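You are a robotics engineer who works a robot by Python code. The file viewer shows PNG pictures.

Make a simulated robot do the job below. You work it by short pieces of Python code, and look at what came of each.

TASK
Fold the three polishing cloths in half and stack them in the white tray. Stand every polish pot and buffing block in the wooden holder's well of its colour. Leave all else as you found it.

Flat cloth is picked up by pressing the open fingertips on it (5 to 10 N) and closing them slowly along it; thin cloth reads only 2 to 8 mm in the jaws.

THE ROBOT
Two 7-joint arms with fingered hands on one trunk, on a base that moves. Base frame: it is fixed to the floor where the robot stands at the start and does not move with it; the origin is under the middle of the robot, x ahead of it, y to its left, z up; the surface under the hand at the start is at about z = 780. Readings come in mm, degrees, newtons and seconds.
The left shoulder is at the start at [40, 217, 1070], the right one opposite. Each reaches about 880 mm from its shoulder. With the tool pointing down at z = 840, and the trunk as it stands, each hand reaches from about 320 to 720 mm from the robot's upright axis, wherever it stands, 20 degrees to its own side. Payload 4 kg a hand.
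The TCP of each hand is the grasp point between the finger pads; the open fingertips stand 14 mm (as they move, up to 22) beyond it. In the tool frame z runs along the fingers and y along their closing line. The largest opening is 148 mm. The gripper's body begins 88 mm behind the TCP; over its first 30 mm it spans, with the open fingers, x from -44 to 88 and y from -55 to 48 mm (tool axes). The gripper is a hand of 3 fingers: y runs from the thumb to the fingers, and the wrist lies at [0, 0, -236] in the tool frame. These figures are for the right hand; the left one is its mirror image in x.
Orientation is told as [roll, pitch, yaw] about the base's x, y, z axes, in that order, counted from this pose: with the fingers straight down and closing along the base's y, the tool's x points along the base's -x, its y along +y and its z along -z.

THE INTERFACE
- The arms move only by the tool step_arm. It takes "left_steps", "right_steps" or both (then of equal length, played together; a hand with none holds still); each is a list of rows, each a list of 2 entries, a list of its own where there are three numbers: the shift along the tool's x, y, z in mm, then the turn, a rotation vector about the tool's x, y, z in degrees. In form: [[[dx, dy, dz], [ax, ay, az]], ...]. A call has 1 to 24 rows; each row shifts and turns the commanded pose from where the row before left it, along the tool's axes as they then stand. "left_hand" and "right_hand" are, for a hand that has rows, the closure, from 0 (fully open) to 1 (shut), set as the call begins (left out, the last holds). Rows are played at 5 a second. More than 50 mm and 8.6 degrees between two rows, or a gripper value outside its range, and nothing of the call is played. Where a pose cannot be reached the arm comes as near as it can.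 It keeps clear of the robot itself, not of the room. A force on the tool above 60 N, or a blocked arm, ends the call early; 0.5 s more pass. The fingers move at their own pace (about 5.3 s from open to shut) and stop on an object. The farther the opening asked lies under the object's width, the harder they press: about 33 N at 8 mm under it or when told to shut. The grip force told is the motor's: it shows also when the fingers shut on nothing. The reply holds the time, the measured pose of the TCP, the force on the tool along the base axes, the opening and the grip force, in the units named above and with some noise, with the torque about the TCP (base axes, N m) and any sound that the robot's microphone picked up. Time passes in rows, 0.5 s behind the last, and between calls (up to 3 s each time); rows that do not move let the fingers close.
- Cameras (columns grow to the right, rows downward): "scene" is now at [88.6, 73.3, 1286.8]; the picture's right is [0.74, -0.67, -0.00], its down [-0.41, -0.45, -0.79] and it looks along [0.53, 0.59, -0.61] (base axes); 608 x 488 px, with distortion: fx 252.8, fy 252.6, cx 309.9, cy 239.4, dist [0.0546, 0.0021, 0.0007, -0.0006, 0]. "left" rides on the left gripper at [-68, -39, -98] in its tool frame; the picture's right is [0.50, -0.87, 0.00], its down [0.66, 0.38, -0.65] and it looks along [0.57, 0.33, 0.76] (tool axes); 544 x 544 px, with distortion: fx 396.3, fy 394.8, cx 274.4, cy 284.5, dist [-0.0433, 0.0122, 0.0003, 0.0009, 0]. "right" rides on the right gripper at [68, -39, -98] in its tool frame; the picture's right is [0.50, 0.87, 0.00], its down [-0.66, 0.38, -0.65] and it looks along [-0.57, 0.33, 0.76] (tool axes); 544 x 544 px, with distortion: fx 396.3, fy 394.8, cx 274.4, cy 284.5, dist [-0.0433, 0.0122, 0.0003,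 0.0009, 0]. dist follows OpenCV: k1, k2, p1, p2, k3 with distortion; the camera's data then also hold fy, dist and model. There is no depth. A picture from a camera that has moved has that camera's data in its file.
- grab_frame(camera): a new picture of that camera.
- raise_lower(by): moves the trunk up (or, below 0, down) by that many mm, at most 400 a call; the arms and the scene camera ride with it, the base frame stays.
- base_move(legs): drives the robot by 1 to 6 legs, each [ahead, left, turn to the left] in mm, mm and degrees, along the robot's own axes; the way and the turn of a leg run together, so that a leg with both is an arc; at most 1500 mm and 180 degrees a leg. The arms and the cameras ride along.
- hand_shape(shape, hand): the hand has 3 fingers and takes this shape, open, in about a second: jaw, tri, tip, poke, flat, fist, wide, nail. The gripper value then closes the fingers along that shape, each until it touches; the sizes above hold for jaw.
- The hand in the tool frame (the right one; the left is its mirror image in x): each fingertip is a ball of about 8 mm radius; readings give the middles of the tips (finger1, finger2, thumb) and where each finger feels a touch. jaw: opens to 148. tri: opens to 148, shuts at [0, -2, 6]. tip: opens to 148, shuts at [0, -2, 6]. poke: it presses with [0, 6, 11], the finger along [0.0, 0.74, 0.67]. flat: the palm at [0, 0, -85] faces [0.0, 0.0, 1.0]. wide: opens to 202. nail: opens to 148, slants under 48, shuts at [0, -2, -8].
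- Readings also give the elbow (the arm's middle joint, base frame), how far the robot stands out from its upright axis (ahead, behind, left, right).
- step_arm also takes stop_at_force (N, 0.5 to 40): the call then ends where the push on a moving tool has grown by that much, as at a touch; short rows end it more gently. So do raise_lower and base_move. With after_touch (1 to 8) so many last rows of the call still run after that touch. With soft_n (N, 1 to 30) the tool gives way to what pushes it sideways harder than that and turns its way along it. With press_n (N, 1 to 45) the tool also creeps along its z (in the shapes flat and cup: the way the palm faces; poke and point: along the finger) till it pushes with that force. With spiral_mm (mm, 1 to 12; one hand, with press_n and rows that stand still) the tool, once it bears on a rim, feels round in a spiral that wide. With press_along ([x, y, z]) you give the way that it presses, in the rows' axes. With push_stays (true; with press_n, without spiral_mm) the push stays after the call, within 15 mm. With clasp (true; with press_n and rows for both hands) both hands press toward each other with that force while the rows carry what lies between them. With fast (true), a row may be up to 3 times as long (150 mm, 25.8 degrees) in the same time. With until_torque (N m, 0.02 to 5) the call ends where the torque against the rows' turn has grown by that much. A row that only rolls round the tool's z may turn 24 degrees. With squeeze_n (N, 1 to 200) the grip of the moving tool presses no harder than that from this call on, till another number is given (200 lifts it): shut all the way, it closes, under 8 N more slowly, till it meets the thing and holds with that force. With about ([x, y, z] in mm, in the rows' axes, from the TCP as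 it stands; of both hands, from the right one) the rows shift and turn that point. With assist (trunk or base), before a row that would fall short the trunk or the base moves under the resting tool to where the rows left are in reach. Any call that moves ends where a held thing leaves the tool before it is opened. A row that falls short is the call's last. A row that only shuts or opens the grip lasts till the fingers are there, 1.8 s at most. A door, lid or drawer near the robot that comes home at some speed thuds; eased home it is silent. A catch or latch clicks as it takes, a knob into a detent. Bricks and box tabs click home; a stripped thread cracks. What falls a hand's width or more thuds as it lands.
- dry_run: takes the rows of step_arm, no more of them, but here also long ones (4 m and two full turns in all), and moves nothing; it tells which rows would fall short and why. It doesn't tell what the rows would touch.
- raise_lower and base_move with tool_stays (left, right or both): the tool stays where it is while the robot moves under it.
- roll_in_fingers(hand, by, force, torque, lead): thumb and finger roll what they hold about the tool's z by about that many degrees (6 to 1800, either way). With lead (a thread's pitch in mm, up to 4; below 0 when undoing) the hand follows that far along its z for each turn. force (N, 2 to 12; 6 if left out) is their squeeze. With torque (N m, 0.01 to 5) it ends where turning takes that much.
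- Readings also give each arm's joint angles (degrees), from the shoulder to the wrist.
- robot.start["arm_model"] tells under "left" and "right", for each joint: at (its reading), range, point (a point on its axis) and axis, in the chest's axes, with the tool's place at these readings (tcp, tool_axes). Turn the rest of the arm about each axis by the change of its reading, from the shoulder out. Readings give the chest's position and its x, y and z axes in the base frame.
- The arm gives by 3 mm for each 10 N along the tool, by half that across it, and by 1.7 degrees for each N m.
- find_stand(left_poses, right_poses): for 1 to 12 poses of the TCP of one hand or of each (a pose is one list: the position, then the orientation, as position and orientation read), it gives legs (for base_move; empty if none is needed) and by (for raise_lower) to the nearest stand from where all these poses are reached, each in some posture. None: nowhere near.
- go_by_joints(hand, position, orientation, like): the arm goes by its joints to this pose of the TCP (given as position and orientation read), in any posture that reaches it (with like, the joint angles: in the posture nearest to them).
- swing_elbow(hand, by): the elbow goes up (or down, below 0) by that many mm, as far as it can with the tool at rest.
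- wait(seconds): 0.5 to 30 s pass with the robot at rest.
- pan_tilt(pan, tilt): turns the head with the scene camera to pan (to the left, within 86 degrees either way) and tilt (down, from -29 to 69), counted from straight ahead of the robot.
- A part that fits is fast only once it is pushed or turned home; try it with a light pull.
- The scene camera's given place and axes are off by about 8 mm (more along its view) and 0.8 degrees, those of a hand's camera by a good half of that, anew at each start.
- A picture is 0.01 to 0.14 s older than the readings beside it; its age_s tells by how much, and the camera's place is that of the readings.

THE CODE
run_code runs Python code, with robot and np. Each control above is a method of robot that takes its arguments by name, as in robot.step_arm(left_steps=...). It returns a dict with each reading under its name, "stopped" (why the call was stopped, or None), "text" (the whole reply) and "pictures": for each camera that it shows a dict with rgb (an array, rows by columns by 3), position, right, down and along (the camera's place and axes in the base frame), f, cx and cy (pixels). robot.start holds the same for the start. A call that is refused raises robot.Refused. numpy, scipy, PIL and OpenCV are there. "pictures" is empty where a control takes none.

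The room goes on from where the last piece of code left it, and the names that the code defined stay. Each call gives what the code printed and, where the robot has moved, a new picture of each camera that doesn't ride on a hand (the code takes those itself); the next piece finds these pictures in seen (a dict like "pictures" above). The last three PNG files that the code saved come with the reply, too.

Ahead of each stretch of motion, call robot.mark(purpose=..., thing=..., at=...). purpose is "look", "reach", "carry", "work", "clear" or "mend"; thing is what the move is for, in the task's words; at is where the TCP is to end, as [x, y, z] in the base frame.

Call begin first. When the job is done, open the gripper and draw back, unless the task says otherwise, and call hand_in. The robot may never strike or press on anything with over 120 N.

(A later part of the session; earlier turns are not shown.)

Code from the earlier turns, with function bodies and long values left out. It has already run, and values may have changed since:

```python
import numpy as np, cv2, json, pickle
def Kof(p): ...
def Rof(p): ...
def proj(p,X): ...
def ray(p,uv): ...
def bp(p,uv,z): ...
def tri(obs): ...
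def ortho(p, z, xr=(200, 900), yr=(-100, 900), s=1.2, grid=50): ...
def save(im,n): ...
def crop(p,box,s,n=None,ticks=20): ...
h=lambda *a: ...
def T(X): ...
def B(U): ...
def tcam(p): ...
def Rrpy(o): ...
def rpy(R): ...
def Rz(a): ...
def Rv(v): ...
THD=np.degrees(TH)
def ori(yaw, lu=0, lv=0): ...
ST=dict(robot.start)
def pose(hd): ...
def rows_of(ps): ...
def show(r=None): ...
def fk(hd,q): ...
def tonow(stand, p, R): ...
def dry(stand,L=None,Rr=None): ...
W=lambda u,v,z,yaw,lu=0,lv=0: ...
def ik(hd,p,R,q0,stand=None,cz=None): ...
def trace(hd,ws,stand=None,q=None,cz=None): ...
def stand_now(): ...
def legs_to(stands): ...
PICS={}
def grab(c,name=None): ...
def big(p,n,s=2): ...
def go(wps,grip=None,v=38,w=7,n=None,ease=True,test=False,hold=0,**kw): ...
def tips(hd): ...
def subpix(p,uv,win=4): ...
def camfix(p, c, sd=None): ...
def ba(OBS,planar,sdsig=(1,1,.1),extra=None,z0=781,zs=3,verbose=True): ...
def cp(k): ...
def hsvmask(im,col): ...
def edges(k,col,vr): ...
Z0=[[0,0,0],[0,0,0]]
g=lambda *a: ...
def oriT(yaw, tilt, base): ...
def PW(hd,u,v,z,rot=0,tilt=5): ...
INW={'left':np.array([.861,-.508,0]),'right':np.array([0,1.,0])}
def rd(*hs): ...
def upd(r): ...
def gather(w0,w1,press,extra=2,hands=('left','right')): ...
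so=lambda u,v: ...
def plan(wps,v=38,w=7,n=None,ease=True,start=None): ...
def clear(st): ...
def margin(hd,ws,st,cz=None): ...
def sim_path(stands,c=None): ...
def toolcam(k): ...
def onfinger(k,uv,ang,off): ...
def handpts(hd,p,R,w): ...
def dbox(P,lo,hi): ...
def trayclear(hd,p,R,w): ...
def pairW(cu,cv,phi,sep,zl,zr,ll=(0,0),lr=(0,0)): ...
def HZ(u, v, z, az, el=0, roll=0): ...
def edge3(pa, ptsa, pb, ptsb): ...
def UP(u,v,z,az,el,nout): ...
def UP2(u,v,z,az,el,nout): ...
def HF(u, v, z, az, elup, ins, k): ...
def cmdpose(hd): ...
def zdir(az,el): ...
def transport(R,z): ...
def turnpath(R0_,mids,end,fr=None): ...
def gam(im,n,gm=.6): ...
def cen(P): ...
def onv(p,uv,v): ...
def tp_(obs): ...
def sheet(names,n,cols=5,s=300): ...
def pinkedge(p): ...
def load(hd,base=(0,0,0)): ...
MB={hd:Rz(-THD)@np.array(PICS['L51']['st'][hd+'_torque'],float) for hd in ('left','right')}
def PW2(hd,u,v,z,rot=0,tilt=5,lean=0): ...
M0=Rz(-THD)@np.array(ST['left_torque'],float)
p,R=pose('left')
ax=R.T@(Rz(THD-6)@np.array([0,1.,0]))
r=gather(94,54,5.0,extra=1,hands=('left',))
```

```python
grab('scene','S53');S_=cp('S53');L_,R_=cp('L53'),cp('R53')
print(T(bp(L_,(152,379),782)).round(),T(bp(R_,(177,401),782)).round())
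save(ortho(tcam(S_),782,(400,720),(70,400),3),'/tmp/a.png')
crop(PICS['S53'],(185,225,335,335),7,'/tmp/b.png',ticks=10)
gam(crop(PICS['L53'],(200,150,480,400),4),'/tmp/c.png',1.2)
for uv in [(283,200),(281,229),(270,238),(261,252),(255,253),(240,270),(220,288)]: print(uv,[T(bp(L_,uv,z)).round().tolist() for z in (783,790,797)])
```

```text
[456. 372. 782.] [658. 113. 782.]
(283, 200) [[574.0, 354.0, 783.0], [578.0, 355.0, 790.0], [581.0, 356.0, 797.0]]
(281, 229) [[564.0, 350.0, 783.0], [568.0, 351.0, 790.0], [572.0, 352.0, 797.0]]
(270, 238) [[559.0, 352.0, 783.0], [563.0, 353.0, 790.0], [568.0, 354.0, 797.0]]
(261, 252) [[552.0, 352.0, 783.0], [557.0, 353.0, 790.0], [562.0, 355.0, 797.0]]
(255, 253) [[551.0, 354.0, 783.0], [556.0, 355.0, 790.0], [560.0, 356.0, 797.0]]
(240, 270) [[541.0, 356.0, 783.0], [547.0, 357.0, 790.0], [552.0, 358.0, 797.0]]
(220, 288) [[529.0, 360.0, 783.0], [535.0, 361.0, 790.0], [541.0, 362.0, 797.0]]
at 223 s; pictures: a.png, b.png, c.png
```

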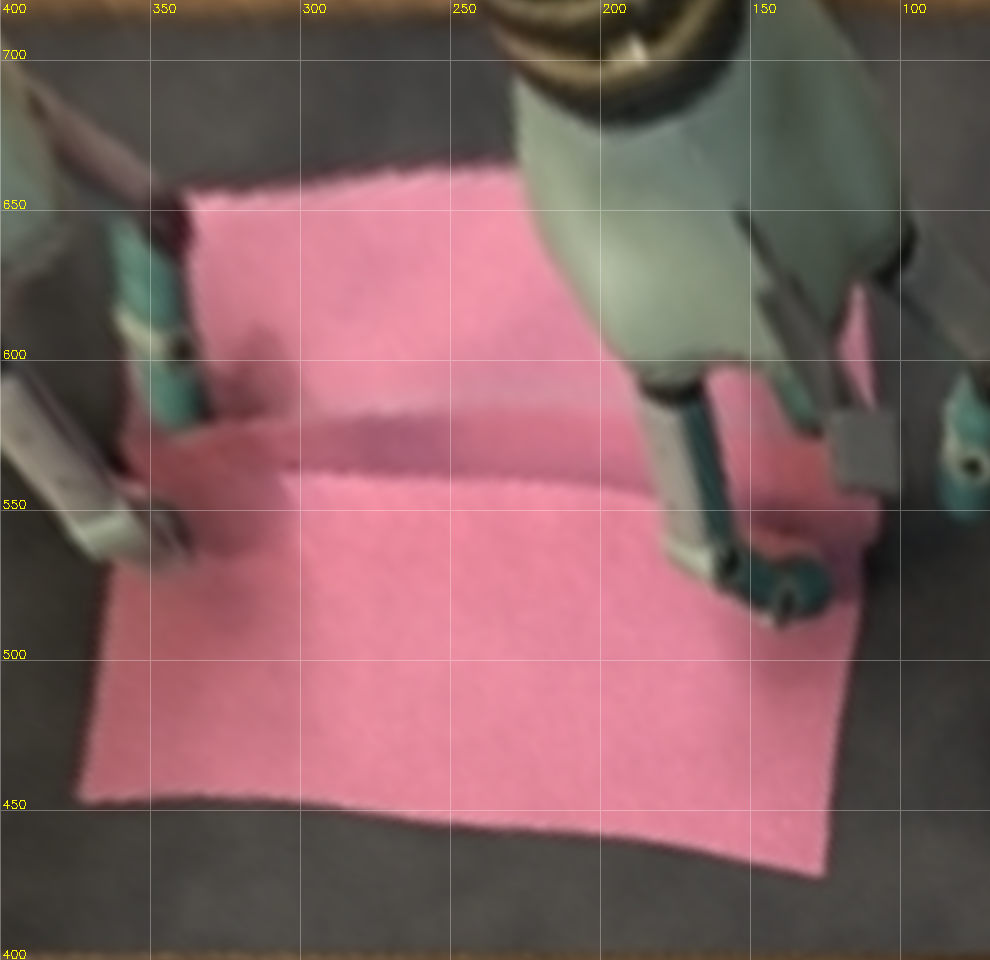

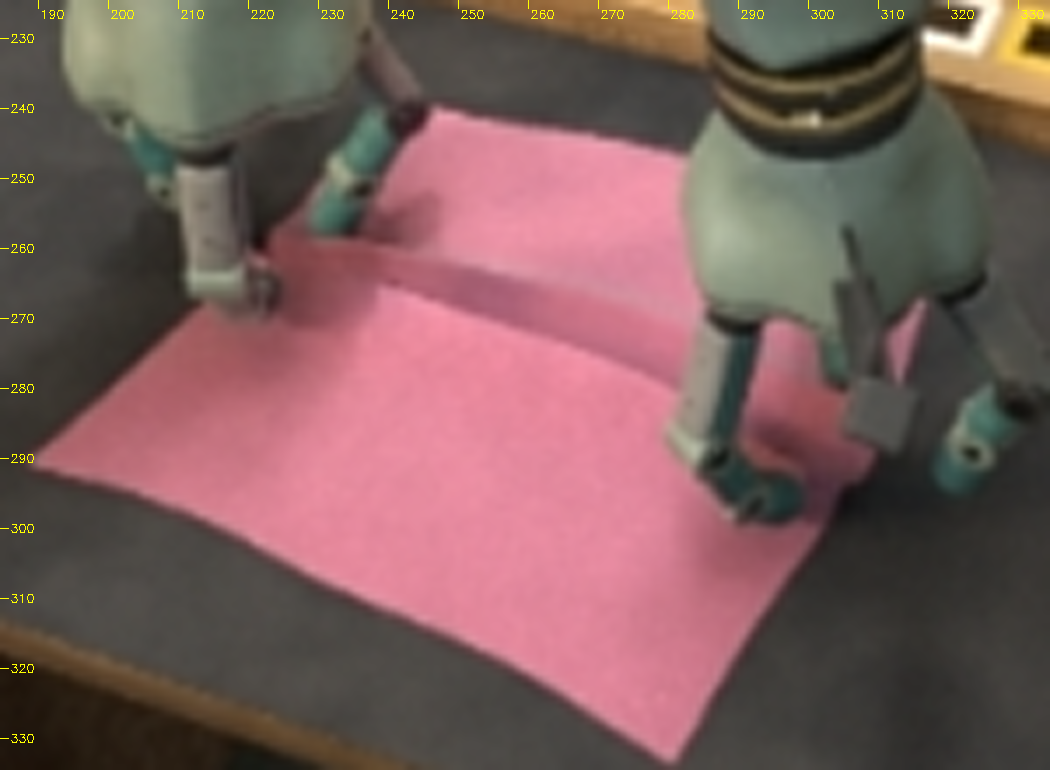

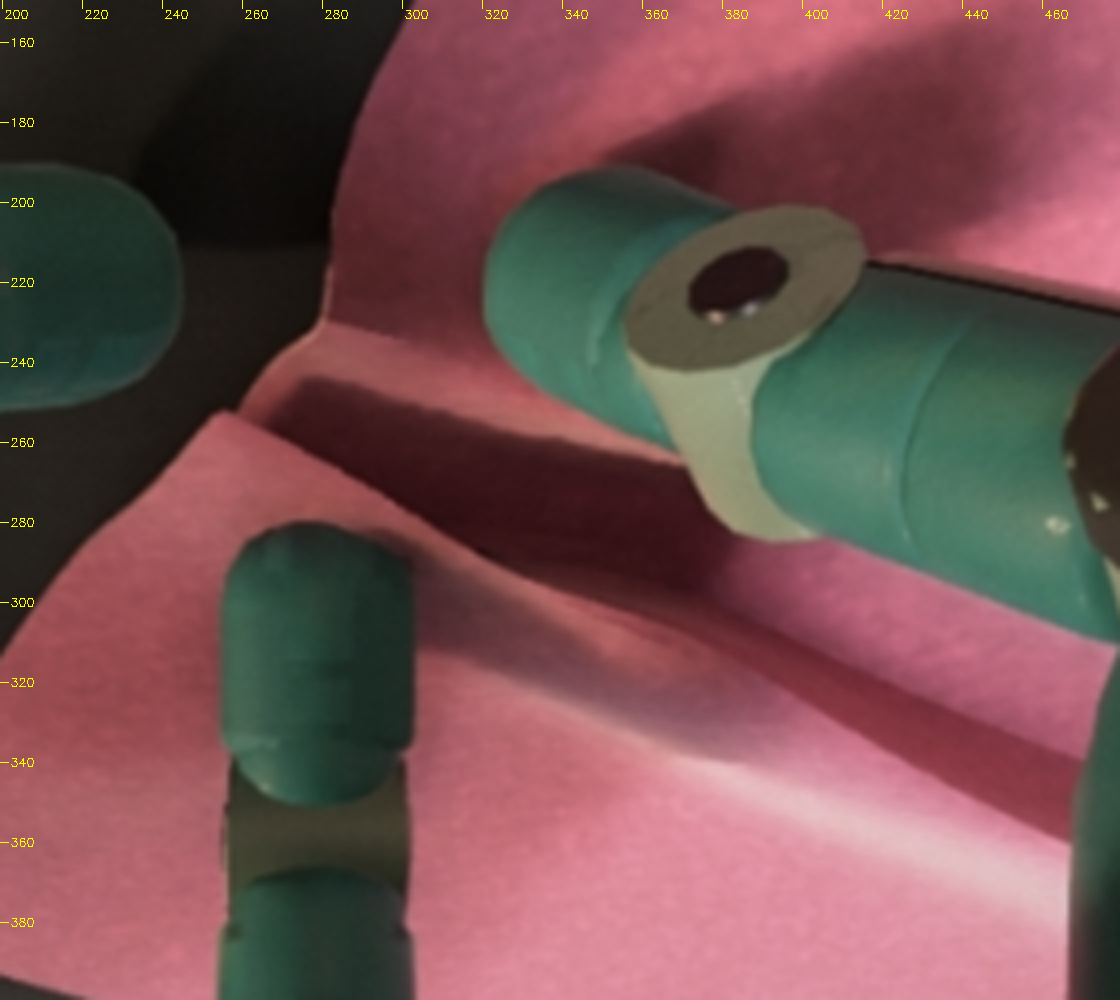

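```python
robot.mark(purpose='work',thing='pink polishing cloth',at=B([561,340,798]).round().tolist())
p,R=pose('left')
r=upd(robot.step_arm(left_steps=[[(R.T@np.array([0,0,3.6])).tolist(),[0,0,0]],Z0],left_hand=1-36/148));show();print(tips('left'),ST['left_fingertips'],ST.get('left_touch'))
grab('left','L54');big(PICS['L54'],'/tmp/L54.png')
```

```text
left T [560.6 349.4 797.6] rpyT [ 3.  -4.4 53.5] F [-0.8, 0.4, 2.9] w 36.4 gf 0.1 q [ 103.   16. -123.   75.  -97.   81.  -37.] elb [ 302.  389. 1136.]
right T [551.6 110.8 797.6] rpyT [-4.7  0.  -0.8] F [-0.7, 0.1, 0.8] w 51.5 gf 0.1 q [  96.   20. -106.  100.  124.  -96.   48.] elb [ 605. -138. 1102.]
base [107.7 -59.2] 29.6 chest z 1068.8 stopped None t 224.4
[[563.3 375.4 794. ]
 [536.9 339.7 790.5]
 [580.3 335.5 792.2]] [[-22.2, 13.0, 6.0], [22.3, 13.0, 6.1], [-0.2, -24.4, 4.2]] None
at 225 s; pictures: scene, L54.png
```

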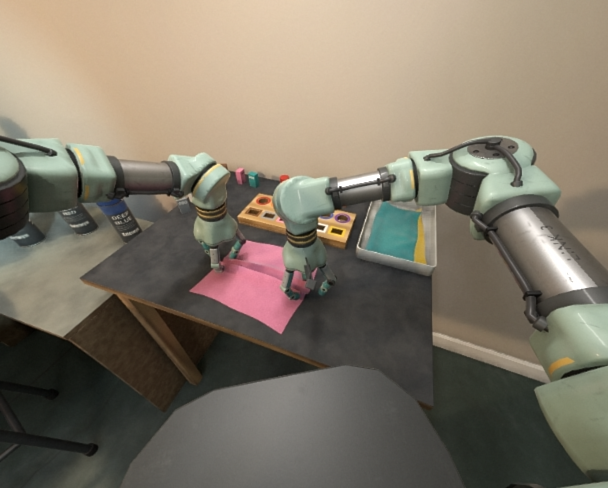

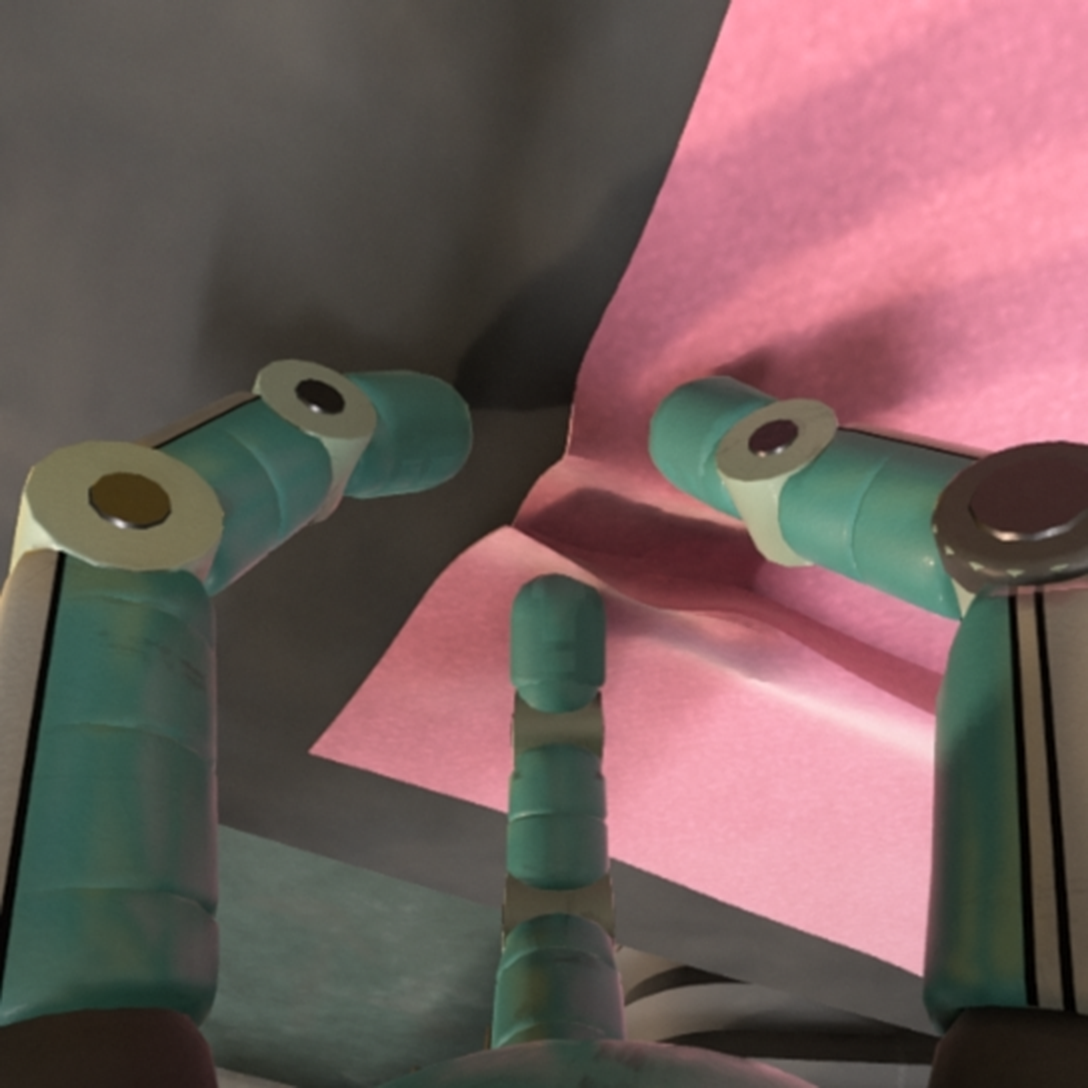

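```python
r=upd(robot.step_arm(left_steps=[Z0]*2,right_steps=[Z0]*2,press_n=3.3))
print(load('left',M0),load('right',MB['right']))
r=upd(robot.step_arm(left_steps=[[(INW['left']*1.5).tolist(),[0,0,0]]]*3+[Z0],right_steps=[[(INW['right']*2.2).tolist(),[0,0,0]]]*3+[Z0],left_hand=1-19/148,right_hand=1-26/148,press_n=3.3))
show();print(tips('left'),tips('right'),ST['left_fingertips'],ST['right_fingertips'])
grab('left','L55');grab('right','R55')
gam(crop(PICS['L55'],(150,130,450,400),3.5),'/tmp/a.png',1.);gam(crop(PICS['R55'],(150,130,450,400),3.5),'/tmp/b.png',.7)
```

```text
([-1.5, 1.3, 2.9], [-0.11, -0.022, 0.0]) ([0.0, 0.0, 5.4], [0.032, 0.043, -0.03])
left T [559.8 344.4 796.5] rpyT [ 3.1 -4.3 53.5] F [-0.1, 0.1, 0.9] w 16.5 gf 4.8 q [ 103.   16. -123.   75.  -97.   80.  -36.] elb [ 303.  388. 1137.]
right T [551.4 117.3 795.8] rpyT [-4.7 -0.1 -0.8] F [-0.5, 0.2, 1.0] w 28.0 gf 0.0 q [  96.   19. -106.   99.  124.  -96.   48.] elb [ 603. -132. 1100.]
base [107.7 -59.2] 29.6 chest z 1068.8 stopped None t 227.2
[[560.  352.3 794.8]
 [553.1 341.3 795.1]
 [569.  338.4 793.1]] [[533.8 126.7 790.5]
 [567.6 125.7 790. ]
 [550.8  97.5 792.2]] [[-6.3, 4.4, 2.4], [6.5, 3.5, 1.1], [-0.4, -11.1, 2.8]] [[17.7, 9.6, 4.5], [-16.1, 9.1, 5.1], [0.3, -19.4, 5.2]]
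at 228 s; pictures: scene, a.png, b.png
```

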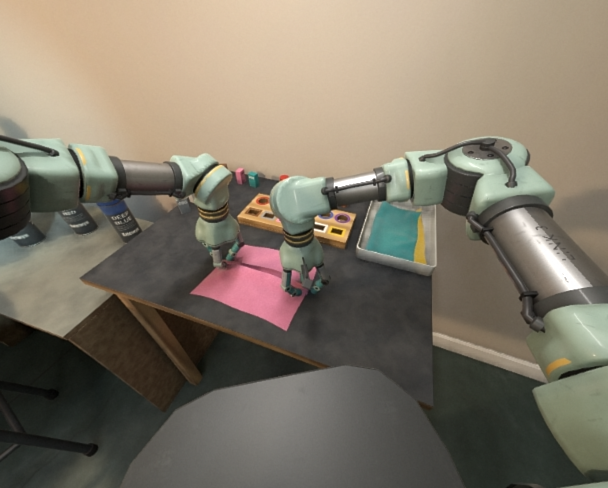

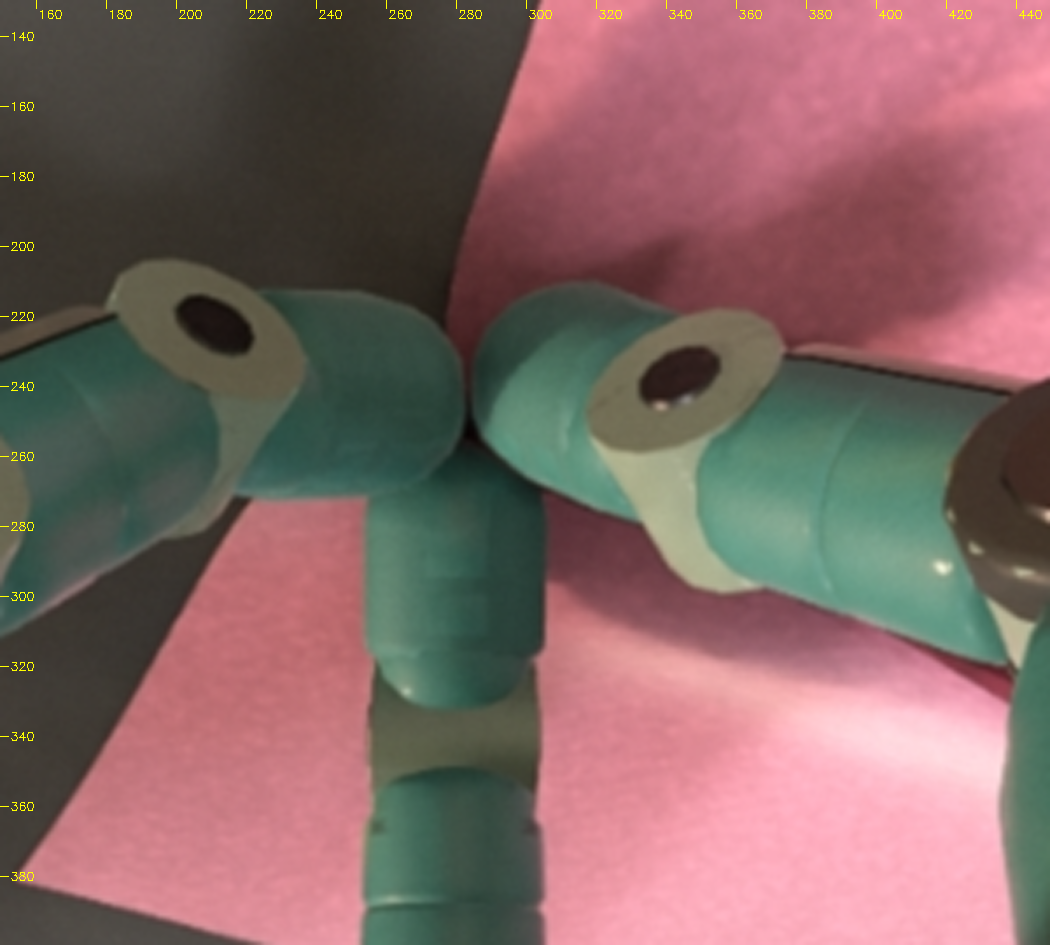

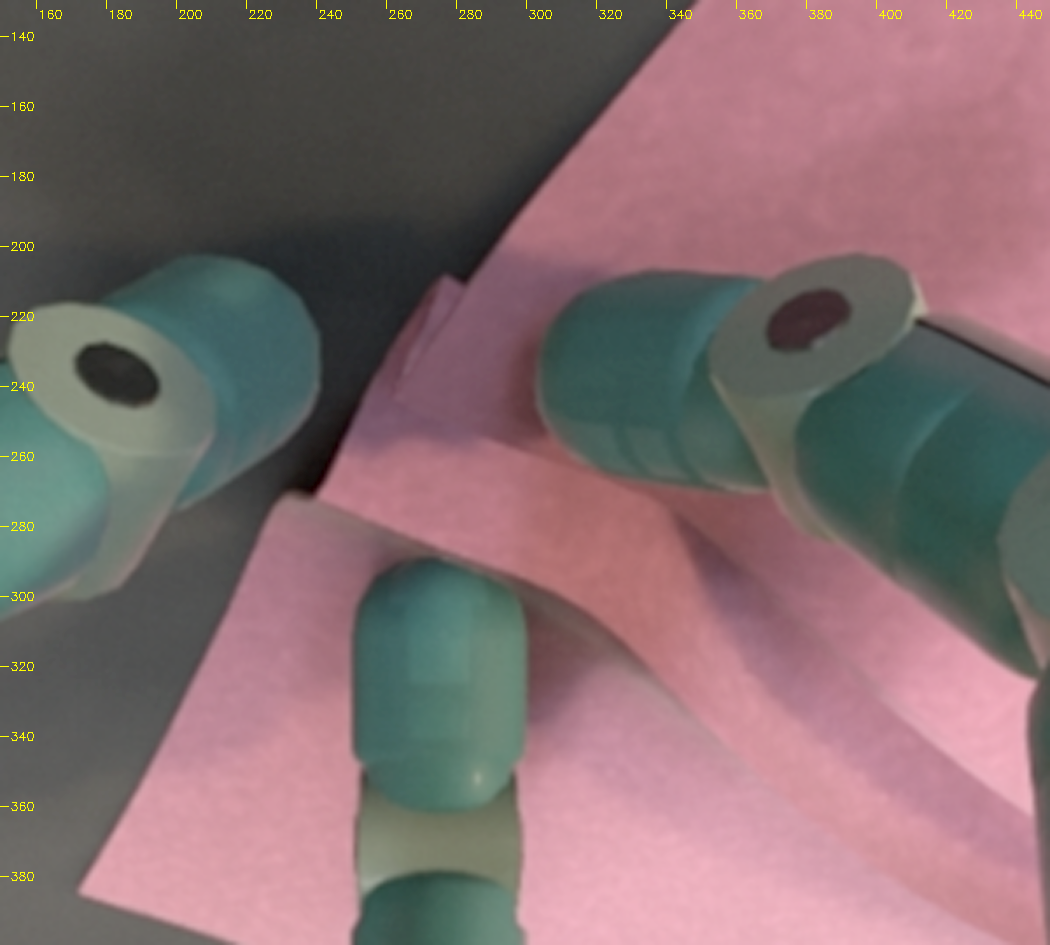

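```python
ims=[grab('scene')['rgb'].astype(float) for i in range(4)];p=grab('scene','S55');p2=dict(p);p2['rgb']=np.mean(ims,0).astype(np.uint8)
crop(p2,(185,225,335,335),8,'/tmp/a.png',ticks=10)
ims=[grab('right')['rgb'].astype(float) for i in range(4)];p2=dict(PICS['R55']);p2['rgb']=np.mean(ims,0).astype(np.uint8)
im=crop(p2,(190,170,400,370),5).astype(float);g_=im.mean(2,keepdims=True);im=np.clip((im-40)*2.0,0,255).astype(np.uint8);save(im,'/tmp/b.png')
R_=cp('R55')
for uv in [(172,385),(228,273),(240,272),(277,209),(265,243),(283,210),(345,130)]: print(uv,[T(bp(R_,uv,z)).round().tolist() for z in (783,790,800)])
print(T(R_['position']))
```

```text
(172, 385) [[643.0, 112.0, 783.0], [633.0, 111.0, 790.0], [619.0, 108.0, 800.0]]
(228, 273) [[568.0, 107.0, 783.0], [563.0, 105.0, 790.0], [555.0, 104.0, 800.0]]
(240, 272) [[565.0, 110.0, 783.0], [560.0, 109.0, 790.0], [553.0, 107.0, 800.0]]
(277, 209) [[536.0, 109.0, 783.0], [533.0, 108.0, 790.0], [528.0, 106.0, 800.0]]
(265, 243) [[550.0, 112.0, 783.0], [545.0, 110.0, 790.0], [539.0, 108.0, 800.0]]
(283, 210) [[536.0, 111.0, 783.0], [532.0, 109.0, 790.0], [527.0, 107.0, 800.0]]
(345, 130) [[505.0, 113.0, 783.0], [504.0, 112.0, 790.0], [502.0, 109.0, 800.0]]
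[481.2  86.5 896.4]
at 228 s; pictures: a.png, b.png
```

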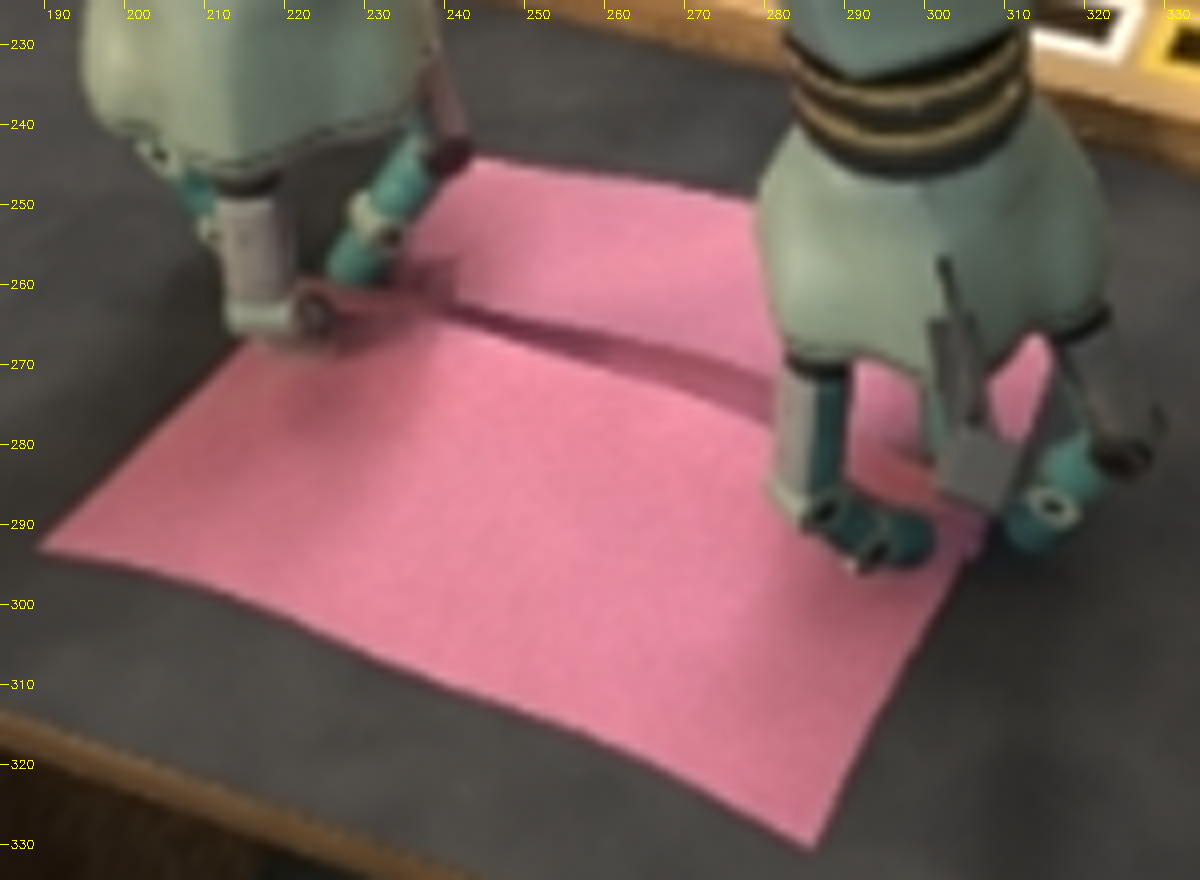

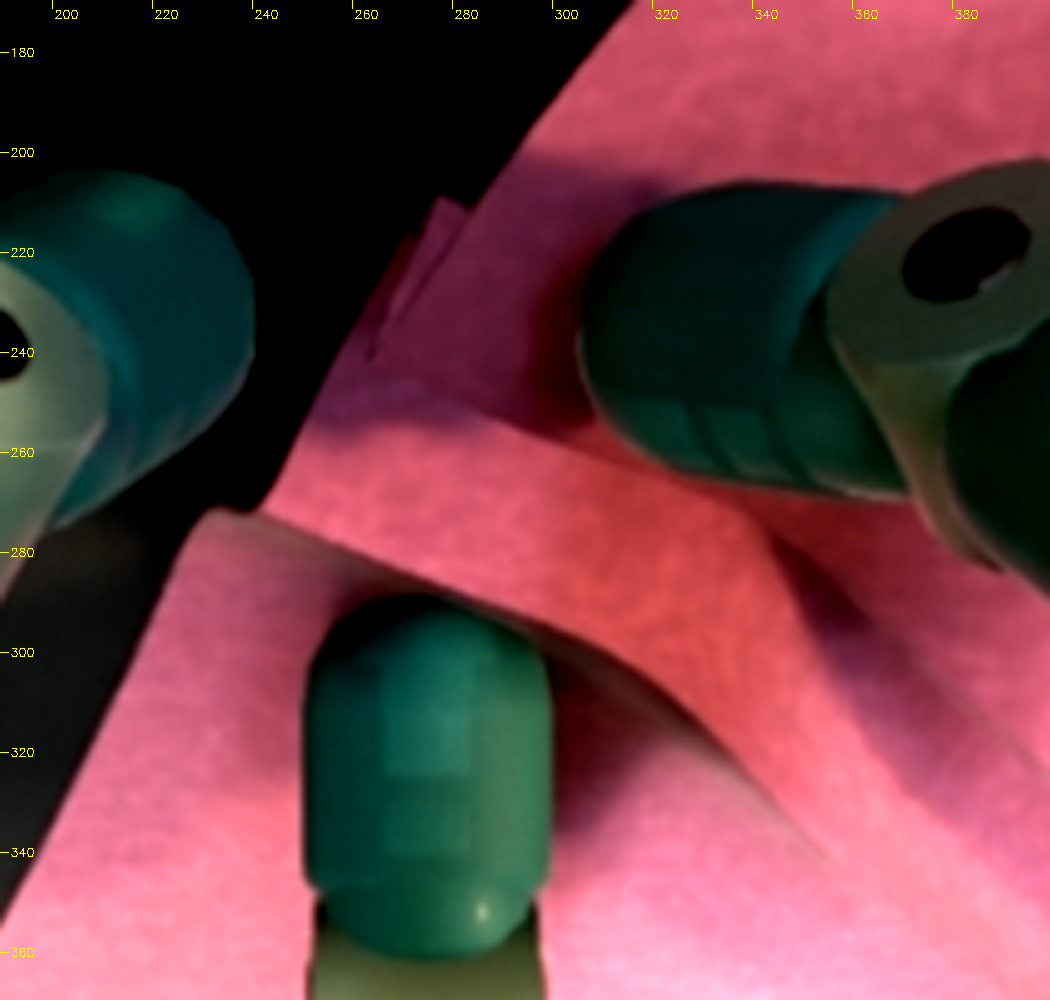

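```python
r=upd(robot.step_arm(right_steps=[Z0]*2,press_n=3.6));print(load('right',MB['right']))
r=upd(robot.step_arm(right_steps=[[(INW['right']*2).tolist(),[0,0,0]]]*2+[Z0],right_hand=1-13/148,press_n=3.6))
show();print(tips('right'),ST['right_fingertips'])
grab('right','R56');gam(crop(PICS['R56'],(150,130,450,400),3.5),'/tmp/b.png',.7)
```

```text
([0.7, -0.4, 3.5], [-0.019, 0.005, 0.01])
left T [559.9 344.5 797.2] rpyT [ 3.1 -4.3 53.5] F [-0.2, 0.3, 2.4] w 11.2 gf 0.5 q [ 103.   16. -123.   75.  -97.   81.  -36.] elb [ 303.  388. 1137.]
right T [551.9 121.9 795.3] rpyT [-4.8 -0.1 -0.9] F [0.2, 0.8, 1.4] w 12.9 gf 5.2 q [  96.   18. -106.   98.  124.  -96.   48.] elb [ 602. -127. 1099.]
base [107.7 -59.2] 29.6 chest z 1068.8 stopped None t 230.1
[[544.8 121.4 794.9]
 [560.2 128.2 792.8]
 [551.8 114.  793.5]] [[7.1, -0.6, 0.4], [-8.2, 6.6, 2.0], [0.0, -7.7, 2.5]]
at 230 s; pictures: scene, b.png
```

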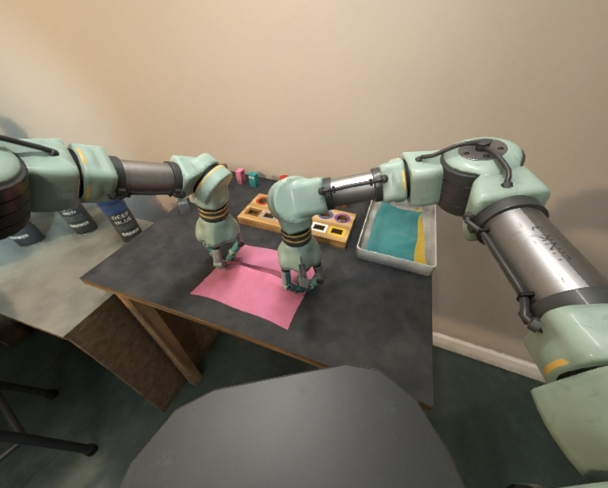

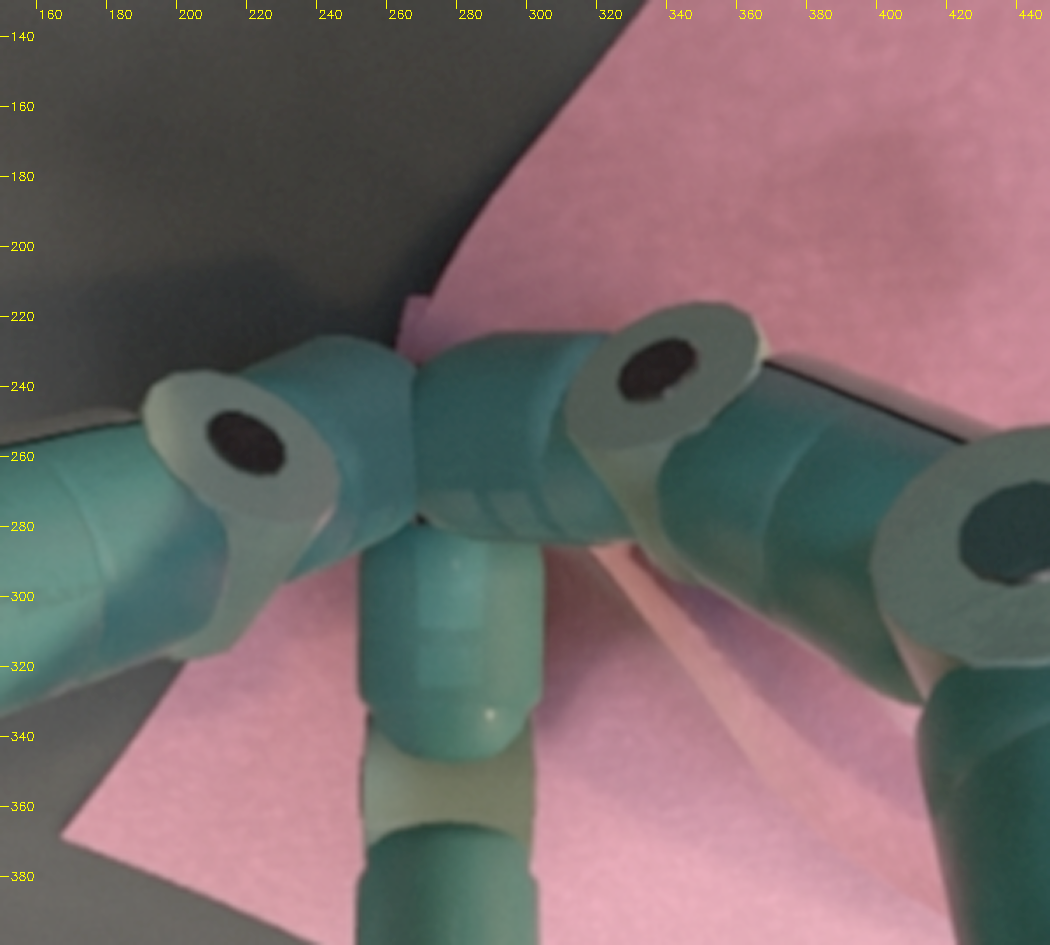

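```python
ims=[];nm=[]
for k in PICS:
    if 'st' not in PICS[k] and k[0]!='S': continue
    try: p=cp(k)
    except Exception as e: continue
    uv=proj(p,B(np.array([[-350,140,0],[-300,350,0],[-350,-50,0]],float)));H,Wd=p['rgb'].shape[:2]
    ok=((uv[:,0]>0)&(uv[:,0]<Wd)&(uv[:,1]>0)&(uv[:,1]<H)).sum()
    if ok: nm.append((k,int(ok)))
print(nm)
for k in [k for k,o in nm][:: max(1,len(nm)//8)][:8]:
    im=ortho(tcam(cp(k)),0,(-900,500),(-600,900),.27,grid=200);cv2.putText(im,k,(150,30),0,.6,(255,255,255),2);ims.append(im)
while len(ims)%4: ims.append(np.zeros_like(ims[0]))
save(np.vstack([np.hstack(ims[i:i+4]) for i in range(0,len(ims),4)]),'/tmp/a.png')
big(PICS['L51'],'/tmp/b.png');big(PICS['L1'],'/tmp/c.png')
```

```text
[('L1', 3), ('L2', 3), ('L3', 3), ('L4', 3), ('L4b', 3), ('L4c', 3), ('L4d', 3), ('L5', 3), ('L6', 3), ('L7', 3), ('L8', 3), ('L9', 3), ('L10', 3), ('L11', 3), ('L12', 3), ('L15', 3), ('L17', 2), ('L22', 3), ('L23', 3), ('L24', 3), ('L25', 3), ('L26', 3), ('L27', 3), ('L28', 3), ('L29', 3), ('L30', 3), ('L32', 3), ('L37', 3), ('R37', 3), ('R38', 3), ('R39', 2), ('R40', 2), ('L50', 3), ('L51', 3), ('L52', 3), ('L53', 3), ('L54', 3), ('L55', 3)]
at 230 s; pictures: a.png, b.png, c.png
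```

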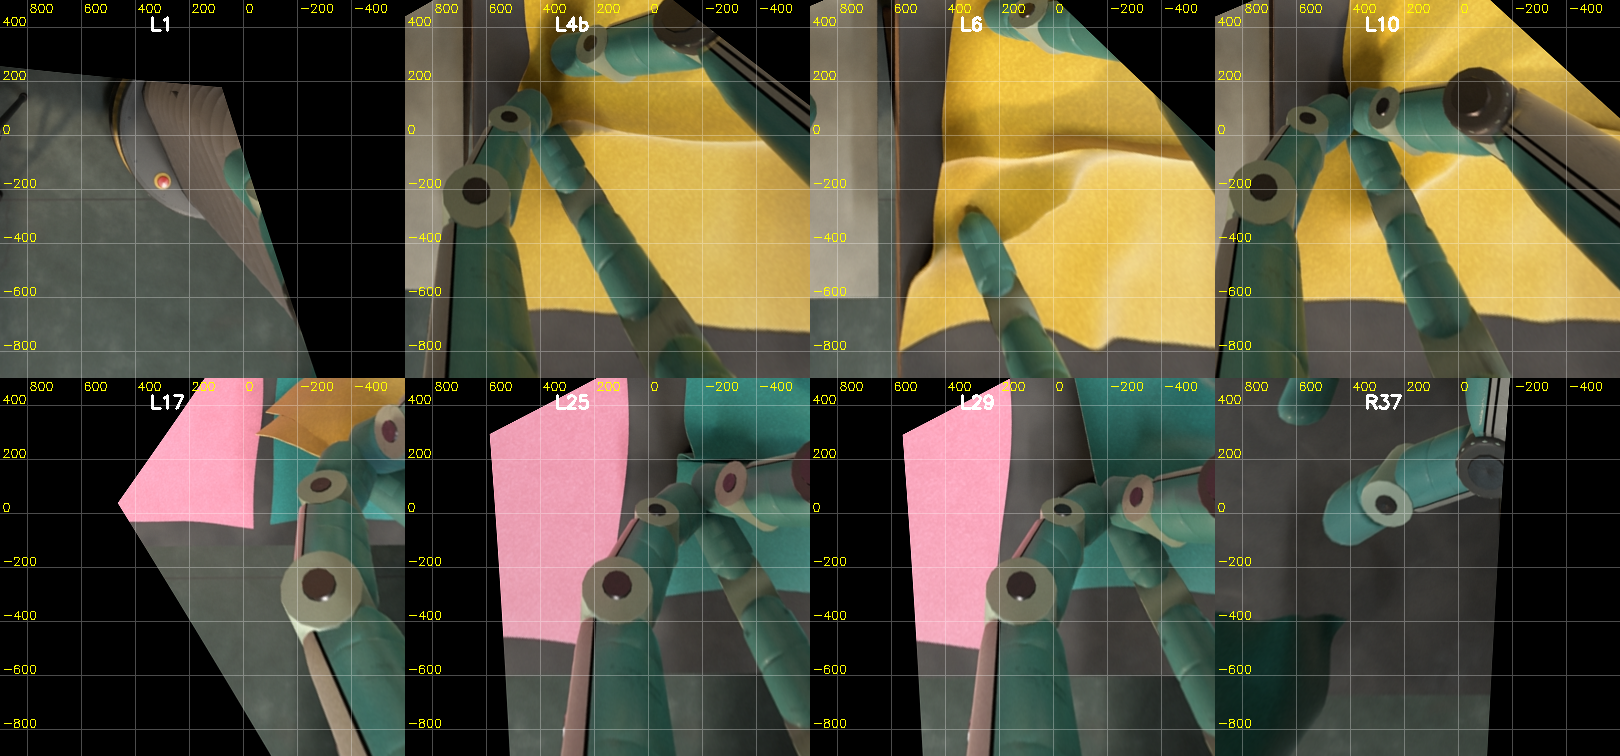

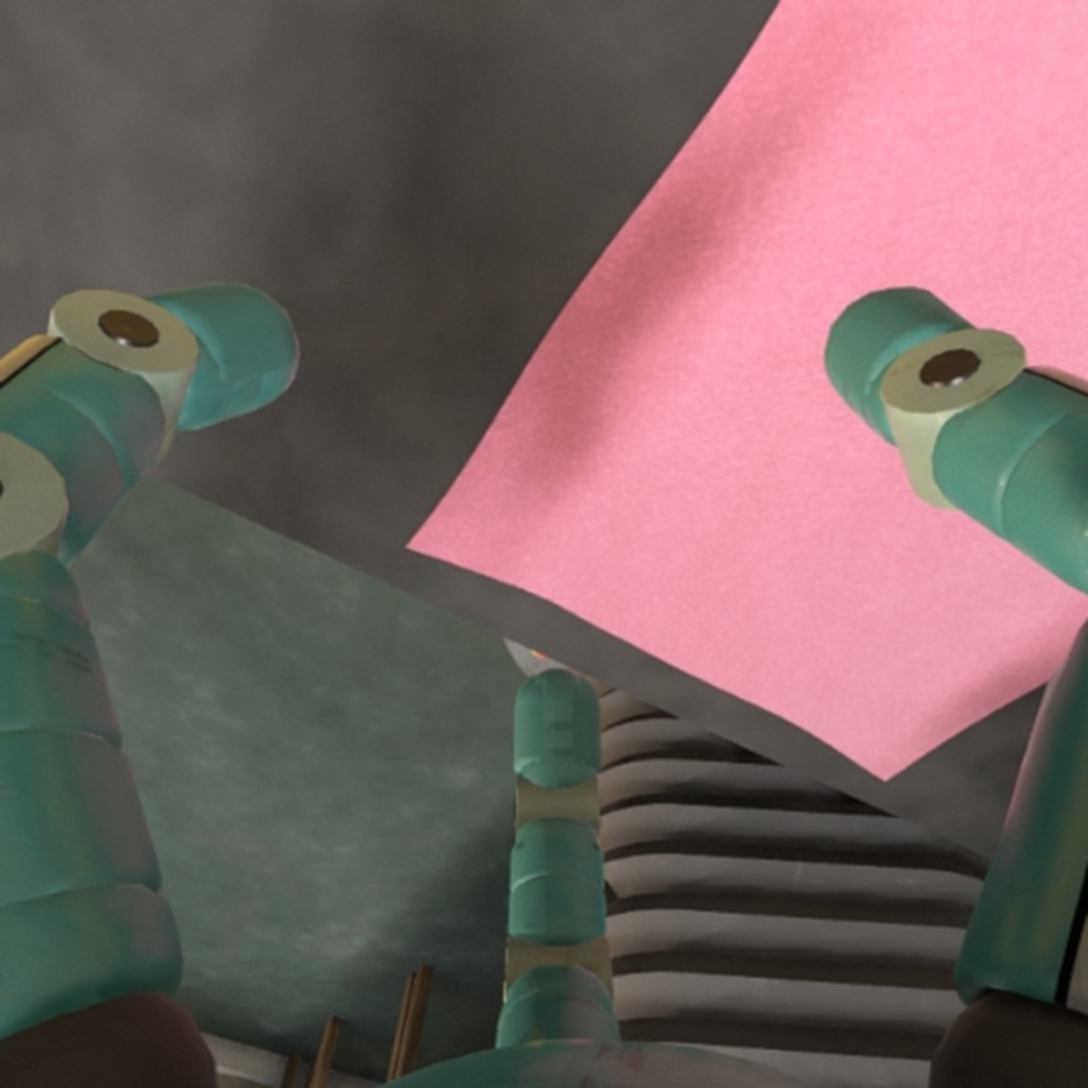

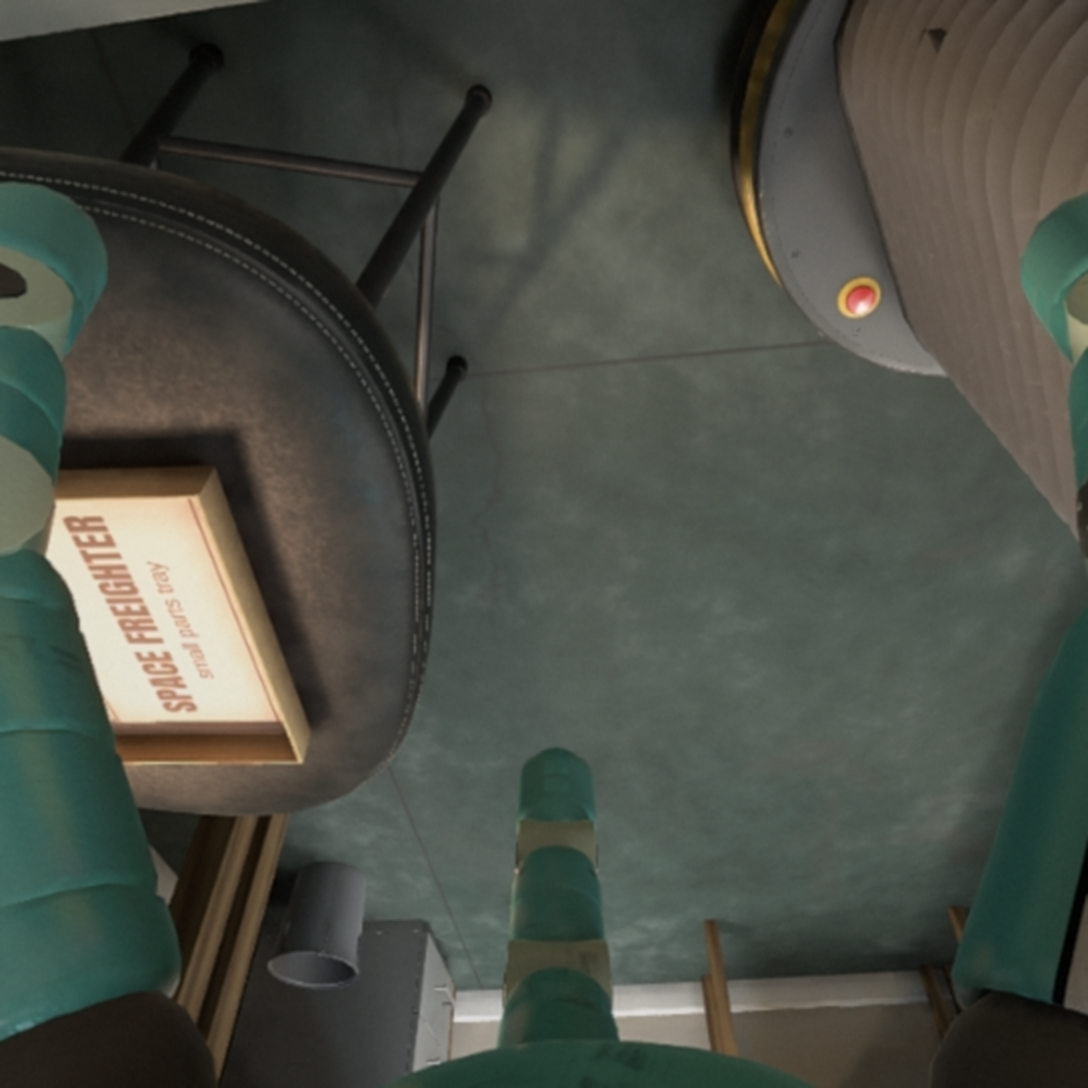

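```python
L_=cp('L51');print([T(bp(L_,uv,0)).round().tolist() for uv in [(215,482),(166,509)]],[T(bp(cp('L1'),uv,0)).round().tolist() for uv in [(356,460),(477,454),(160,440),(228,183)]])
print('table edge',[T(bp(L_,uv,780.4)).round(1).tolist() for uv in [(80,242),(160,281),(240,315),(400,388),(480,428)]])
grab('scene','S56');grab('left','L56');S_=cp('S56');L_=cp('L56')
save(ortho(tcam(S_),782,(380,720),(70,400),3),'/tmp/a.png')
E=pinkedge(L_)
for v in (365,350,330,300,250,200,150,130):
    s=E[(abs(E[:,1]-v)<3)];print(v,s[:,0].min().round(1) if len(s) else None,end=' ; ')
print()
SE=(-90,140,12)
Lp=HF(386,345,778,-8,-22,(0,0,-1),1);Rp=HF(386,145,778,32,-22,(0,0,-1),2)
for hd,P in (('left',Lp),('right',Rp)):
    p0,R0_=pose(hd);b=ST['robot x, y, heading']
    trace(hd,[P],SE)
Ln=[W(440,345,860,60),tonow(SE,*HF(360,345,830,-8,-35,(0,0,-1),1)),tonow(SE,*Lp)];Rn=[W(440,150,860,0),tonow(SE,*HF(360,135,830,32,-35,(0,0,-1),2)),tonow(SE,*Rp)]
dry(None,Ln,Rn);
```

```text
[[-1588.0, -389.0, 0.0], [-2177.0, -297.0, 0.0]] [[-2168.0, 444.0, 0.0], [-2175.0, -304.0, 0.0], [-1800.0, 1599.0, 0.0], [-223.0, 906.0, 0.0]]
table edge [[401.9, 455.7, 780.4], [400.3, 390.1, 780.4], [403.4, 319.9, 780.4], [404.5, 149.7, 780.4], [400.4, 39.0, 780.4]]
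365 None ; 350 577.3 ; 330 581.4 ; 300 580.8 ; 250 573.2 ; 200 None ; 150 None ; 130 None ; 
left [386. 345. 778.] q [ 59.  44. -99. 130.   7. -81.  -7.] err 0.1 elb [ 90. 637. 923.] wr [170. 376. 866.]
right [386. 145. 778.] q [ 51.  43. -95. 137.   7. -90. 111.] err 0.0 elb [ 259. -243.  889.] wr [201.  29. 866.]
left hand would fall short: row 2, 3 (row 2: joint 5 at its end (1 is at the shoulder); short by 18.0 mm and 22.0 degrees; another posture of the arm reaches the last pose; with assist the robot looks for a place from which the rows are in reach)
right hand would fall short: row 2, 3 (row 2: joint 4 at its end (1 is at the shoulder); short by 38.0 mm and 21.0 degrees; another posture of the arm reaches the last pose; with assist the robot looks for a place from which the rows are in reach)
left fingertips at the last pose, as now bent (base frame): [[409.0, 403.0, 764.0], [419.0, 394.0, 781.0], [410.0, 414.0, 781.0]]
right fingertips at the last pose, as now bent (base frame): [[510.0, 238.0, 778.0], [526.0, 235.0, 783.0], [516.0, 234.0, 770.0]]
at 230 s; pictures: scene, a.png
```

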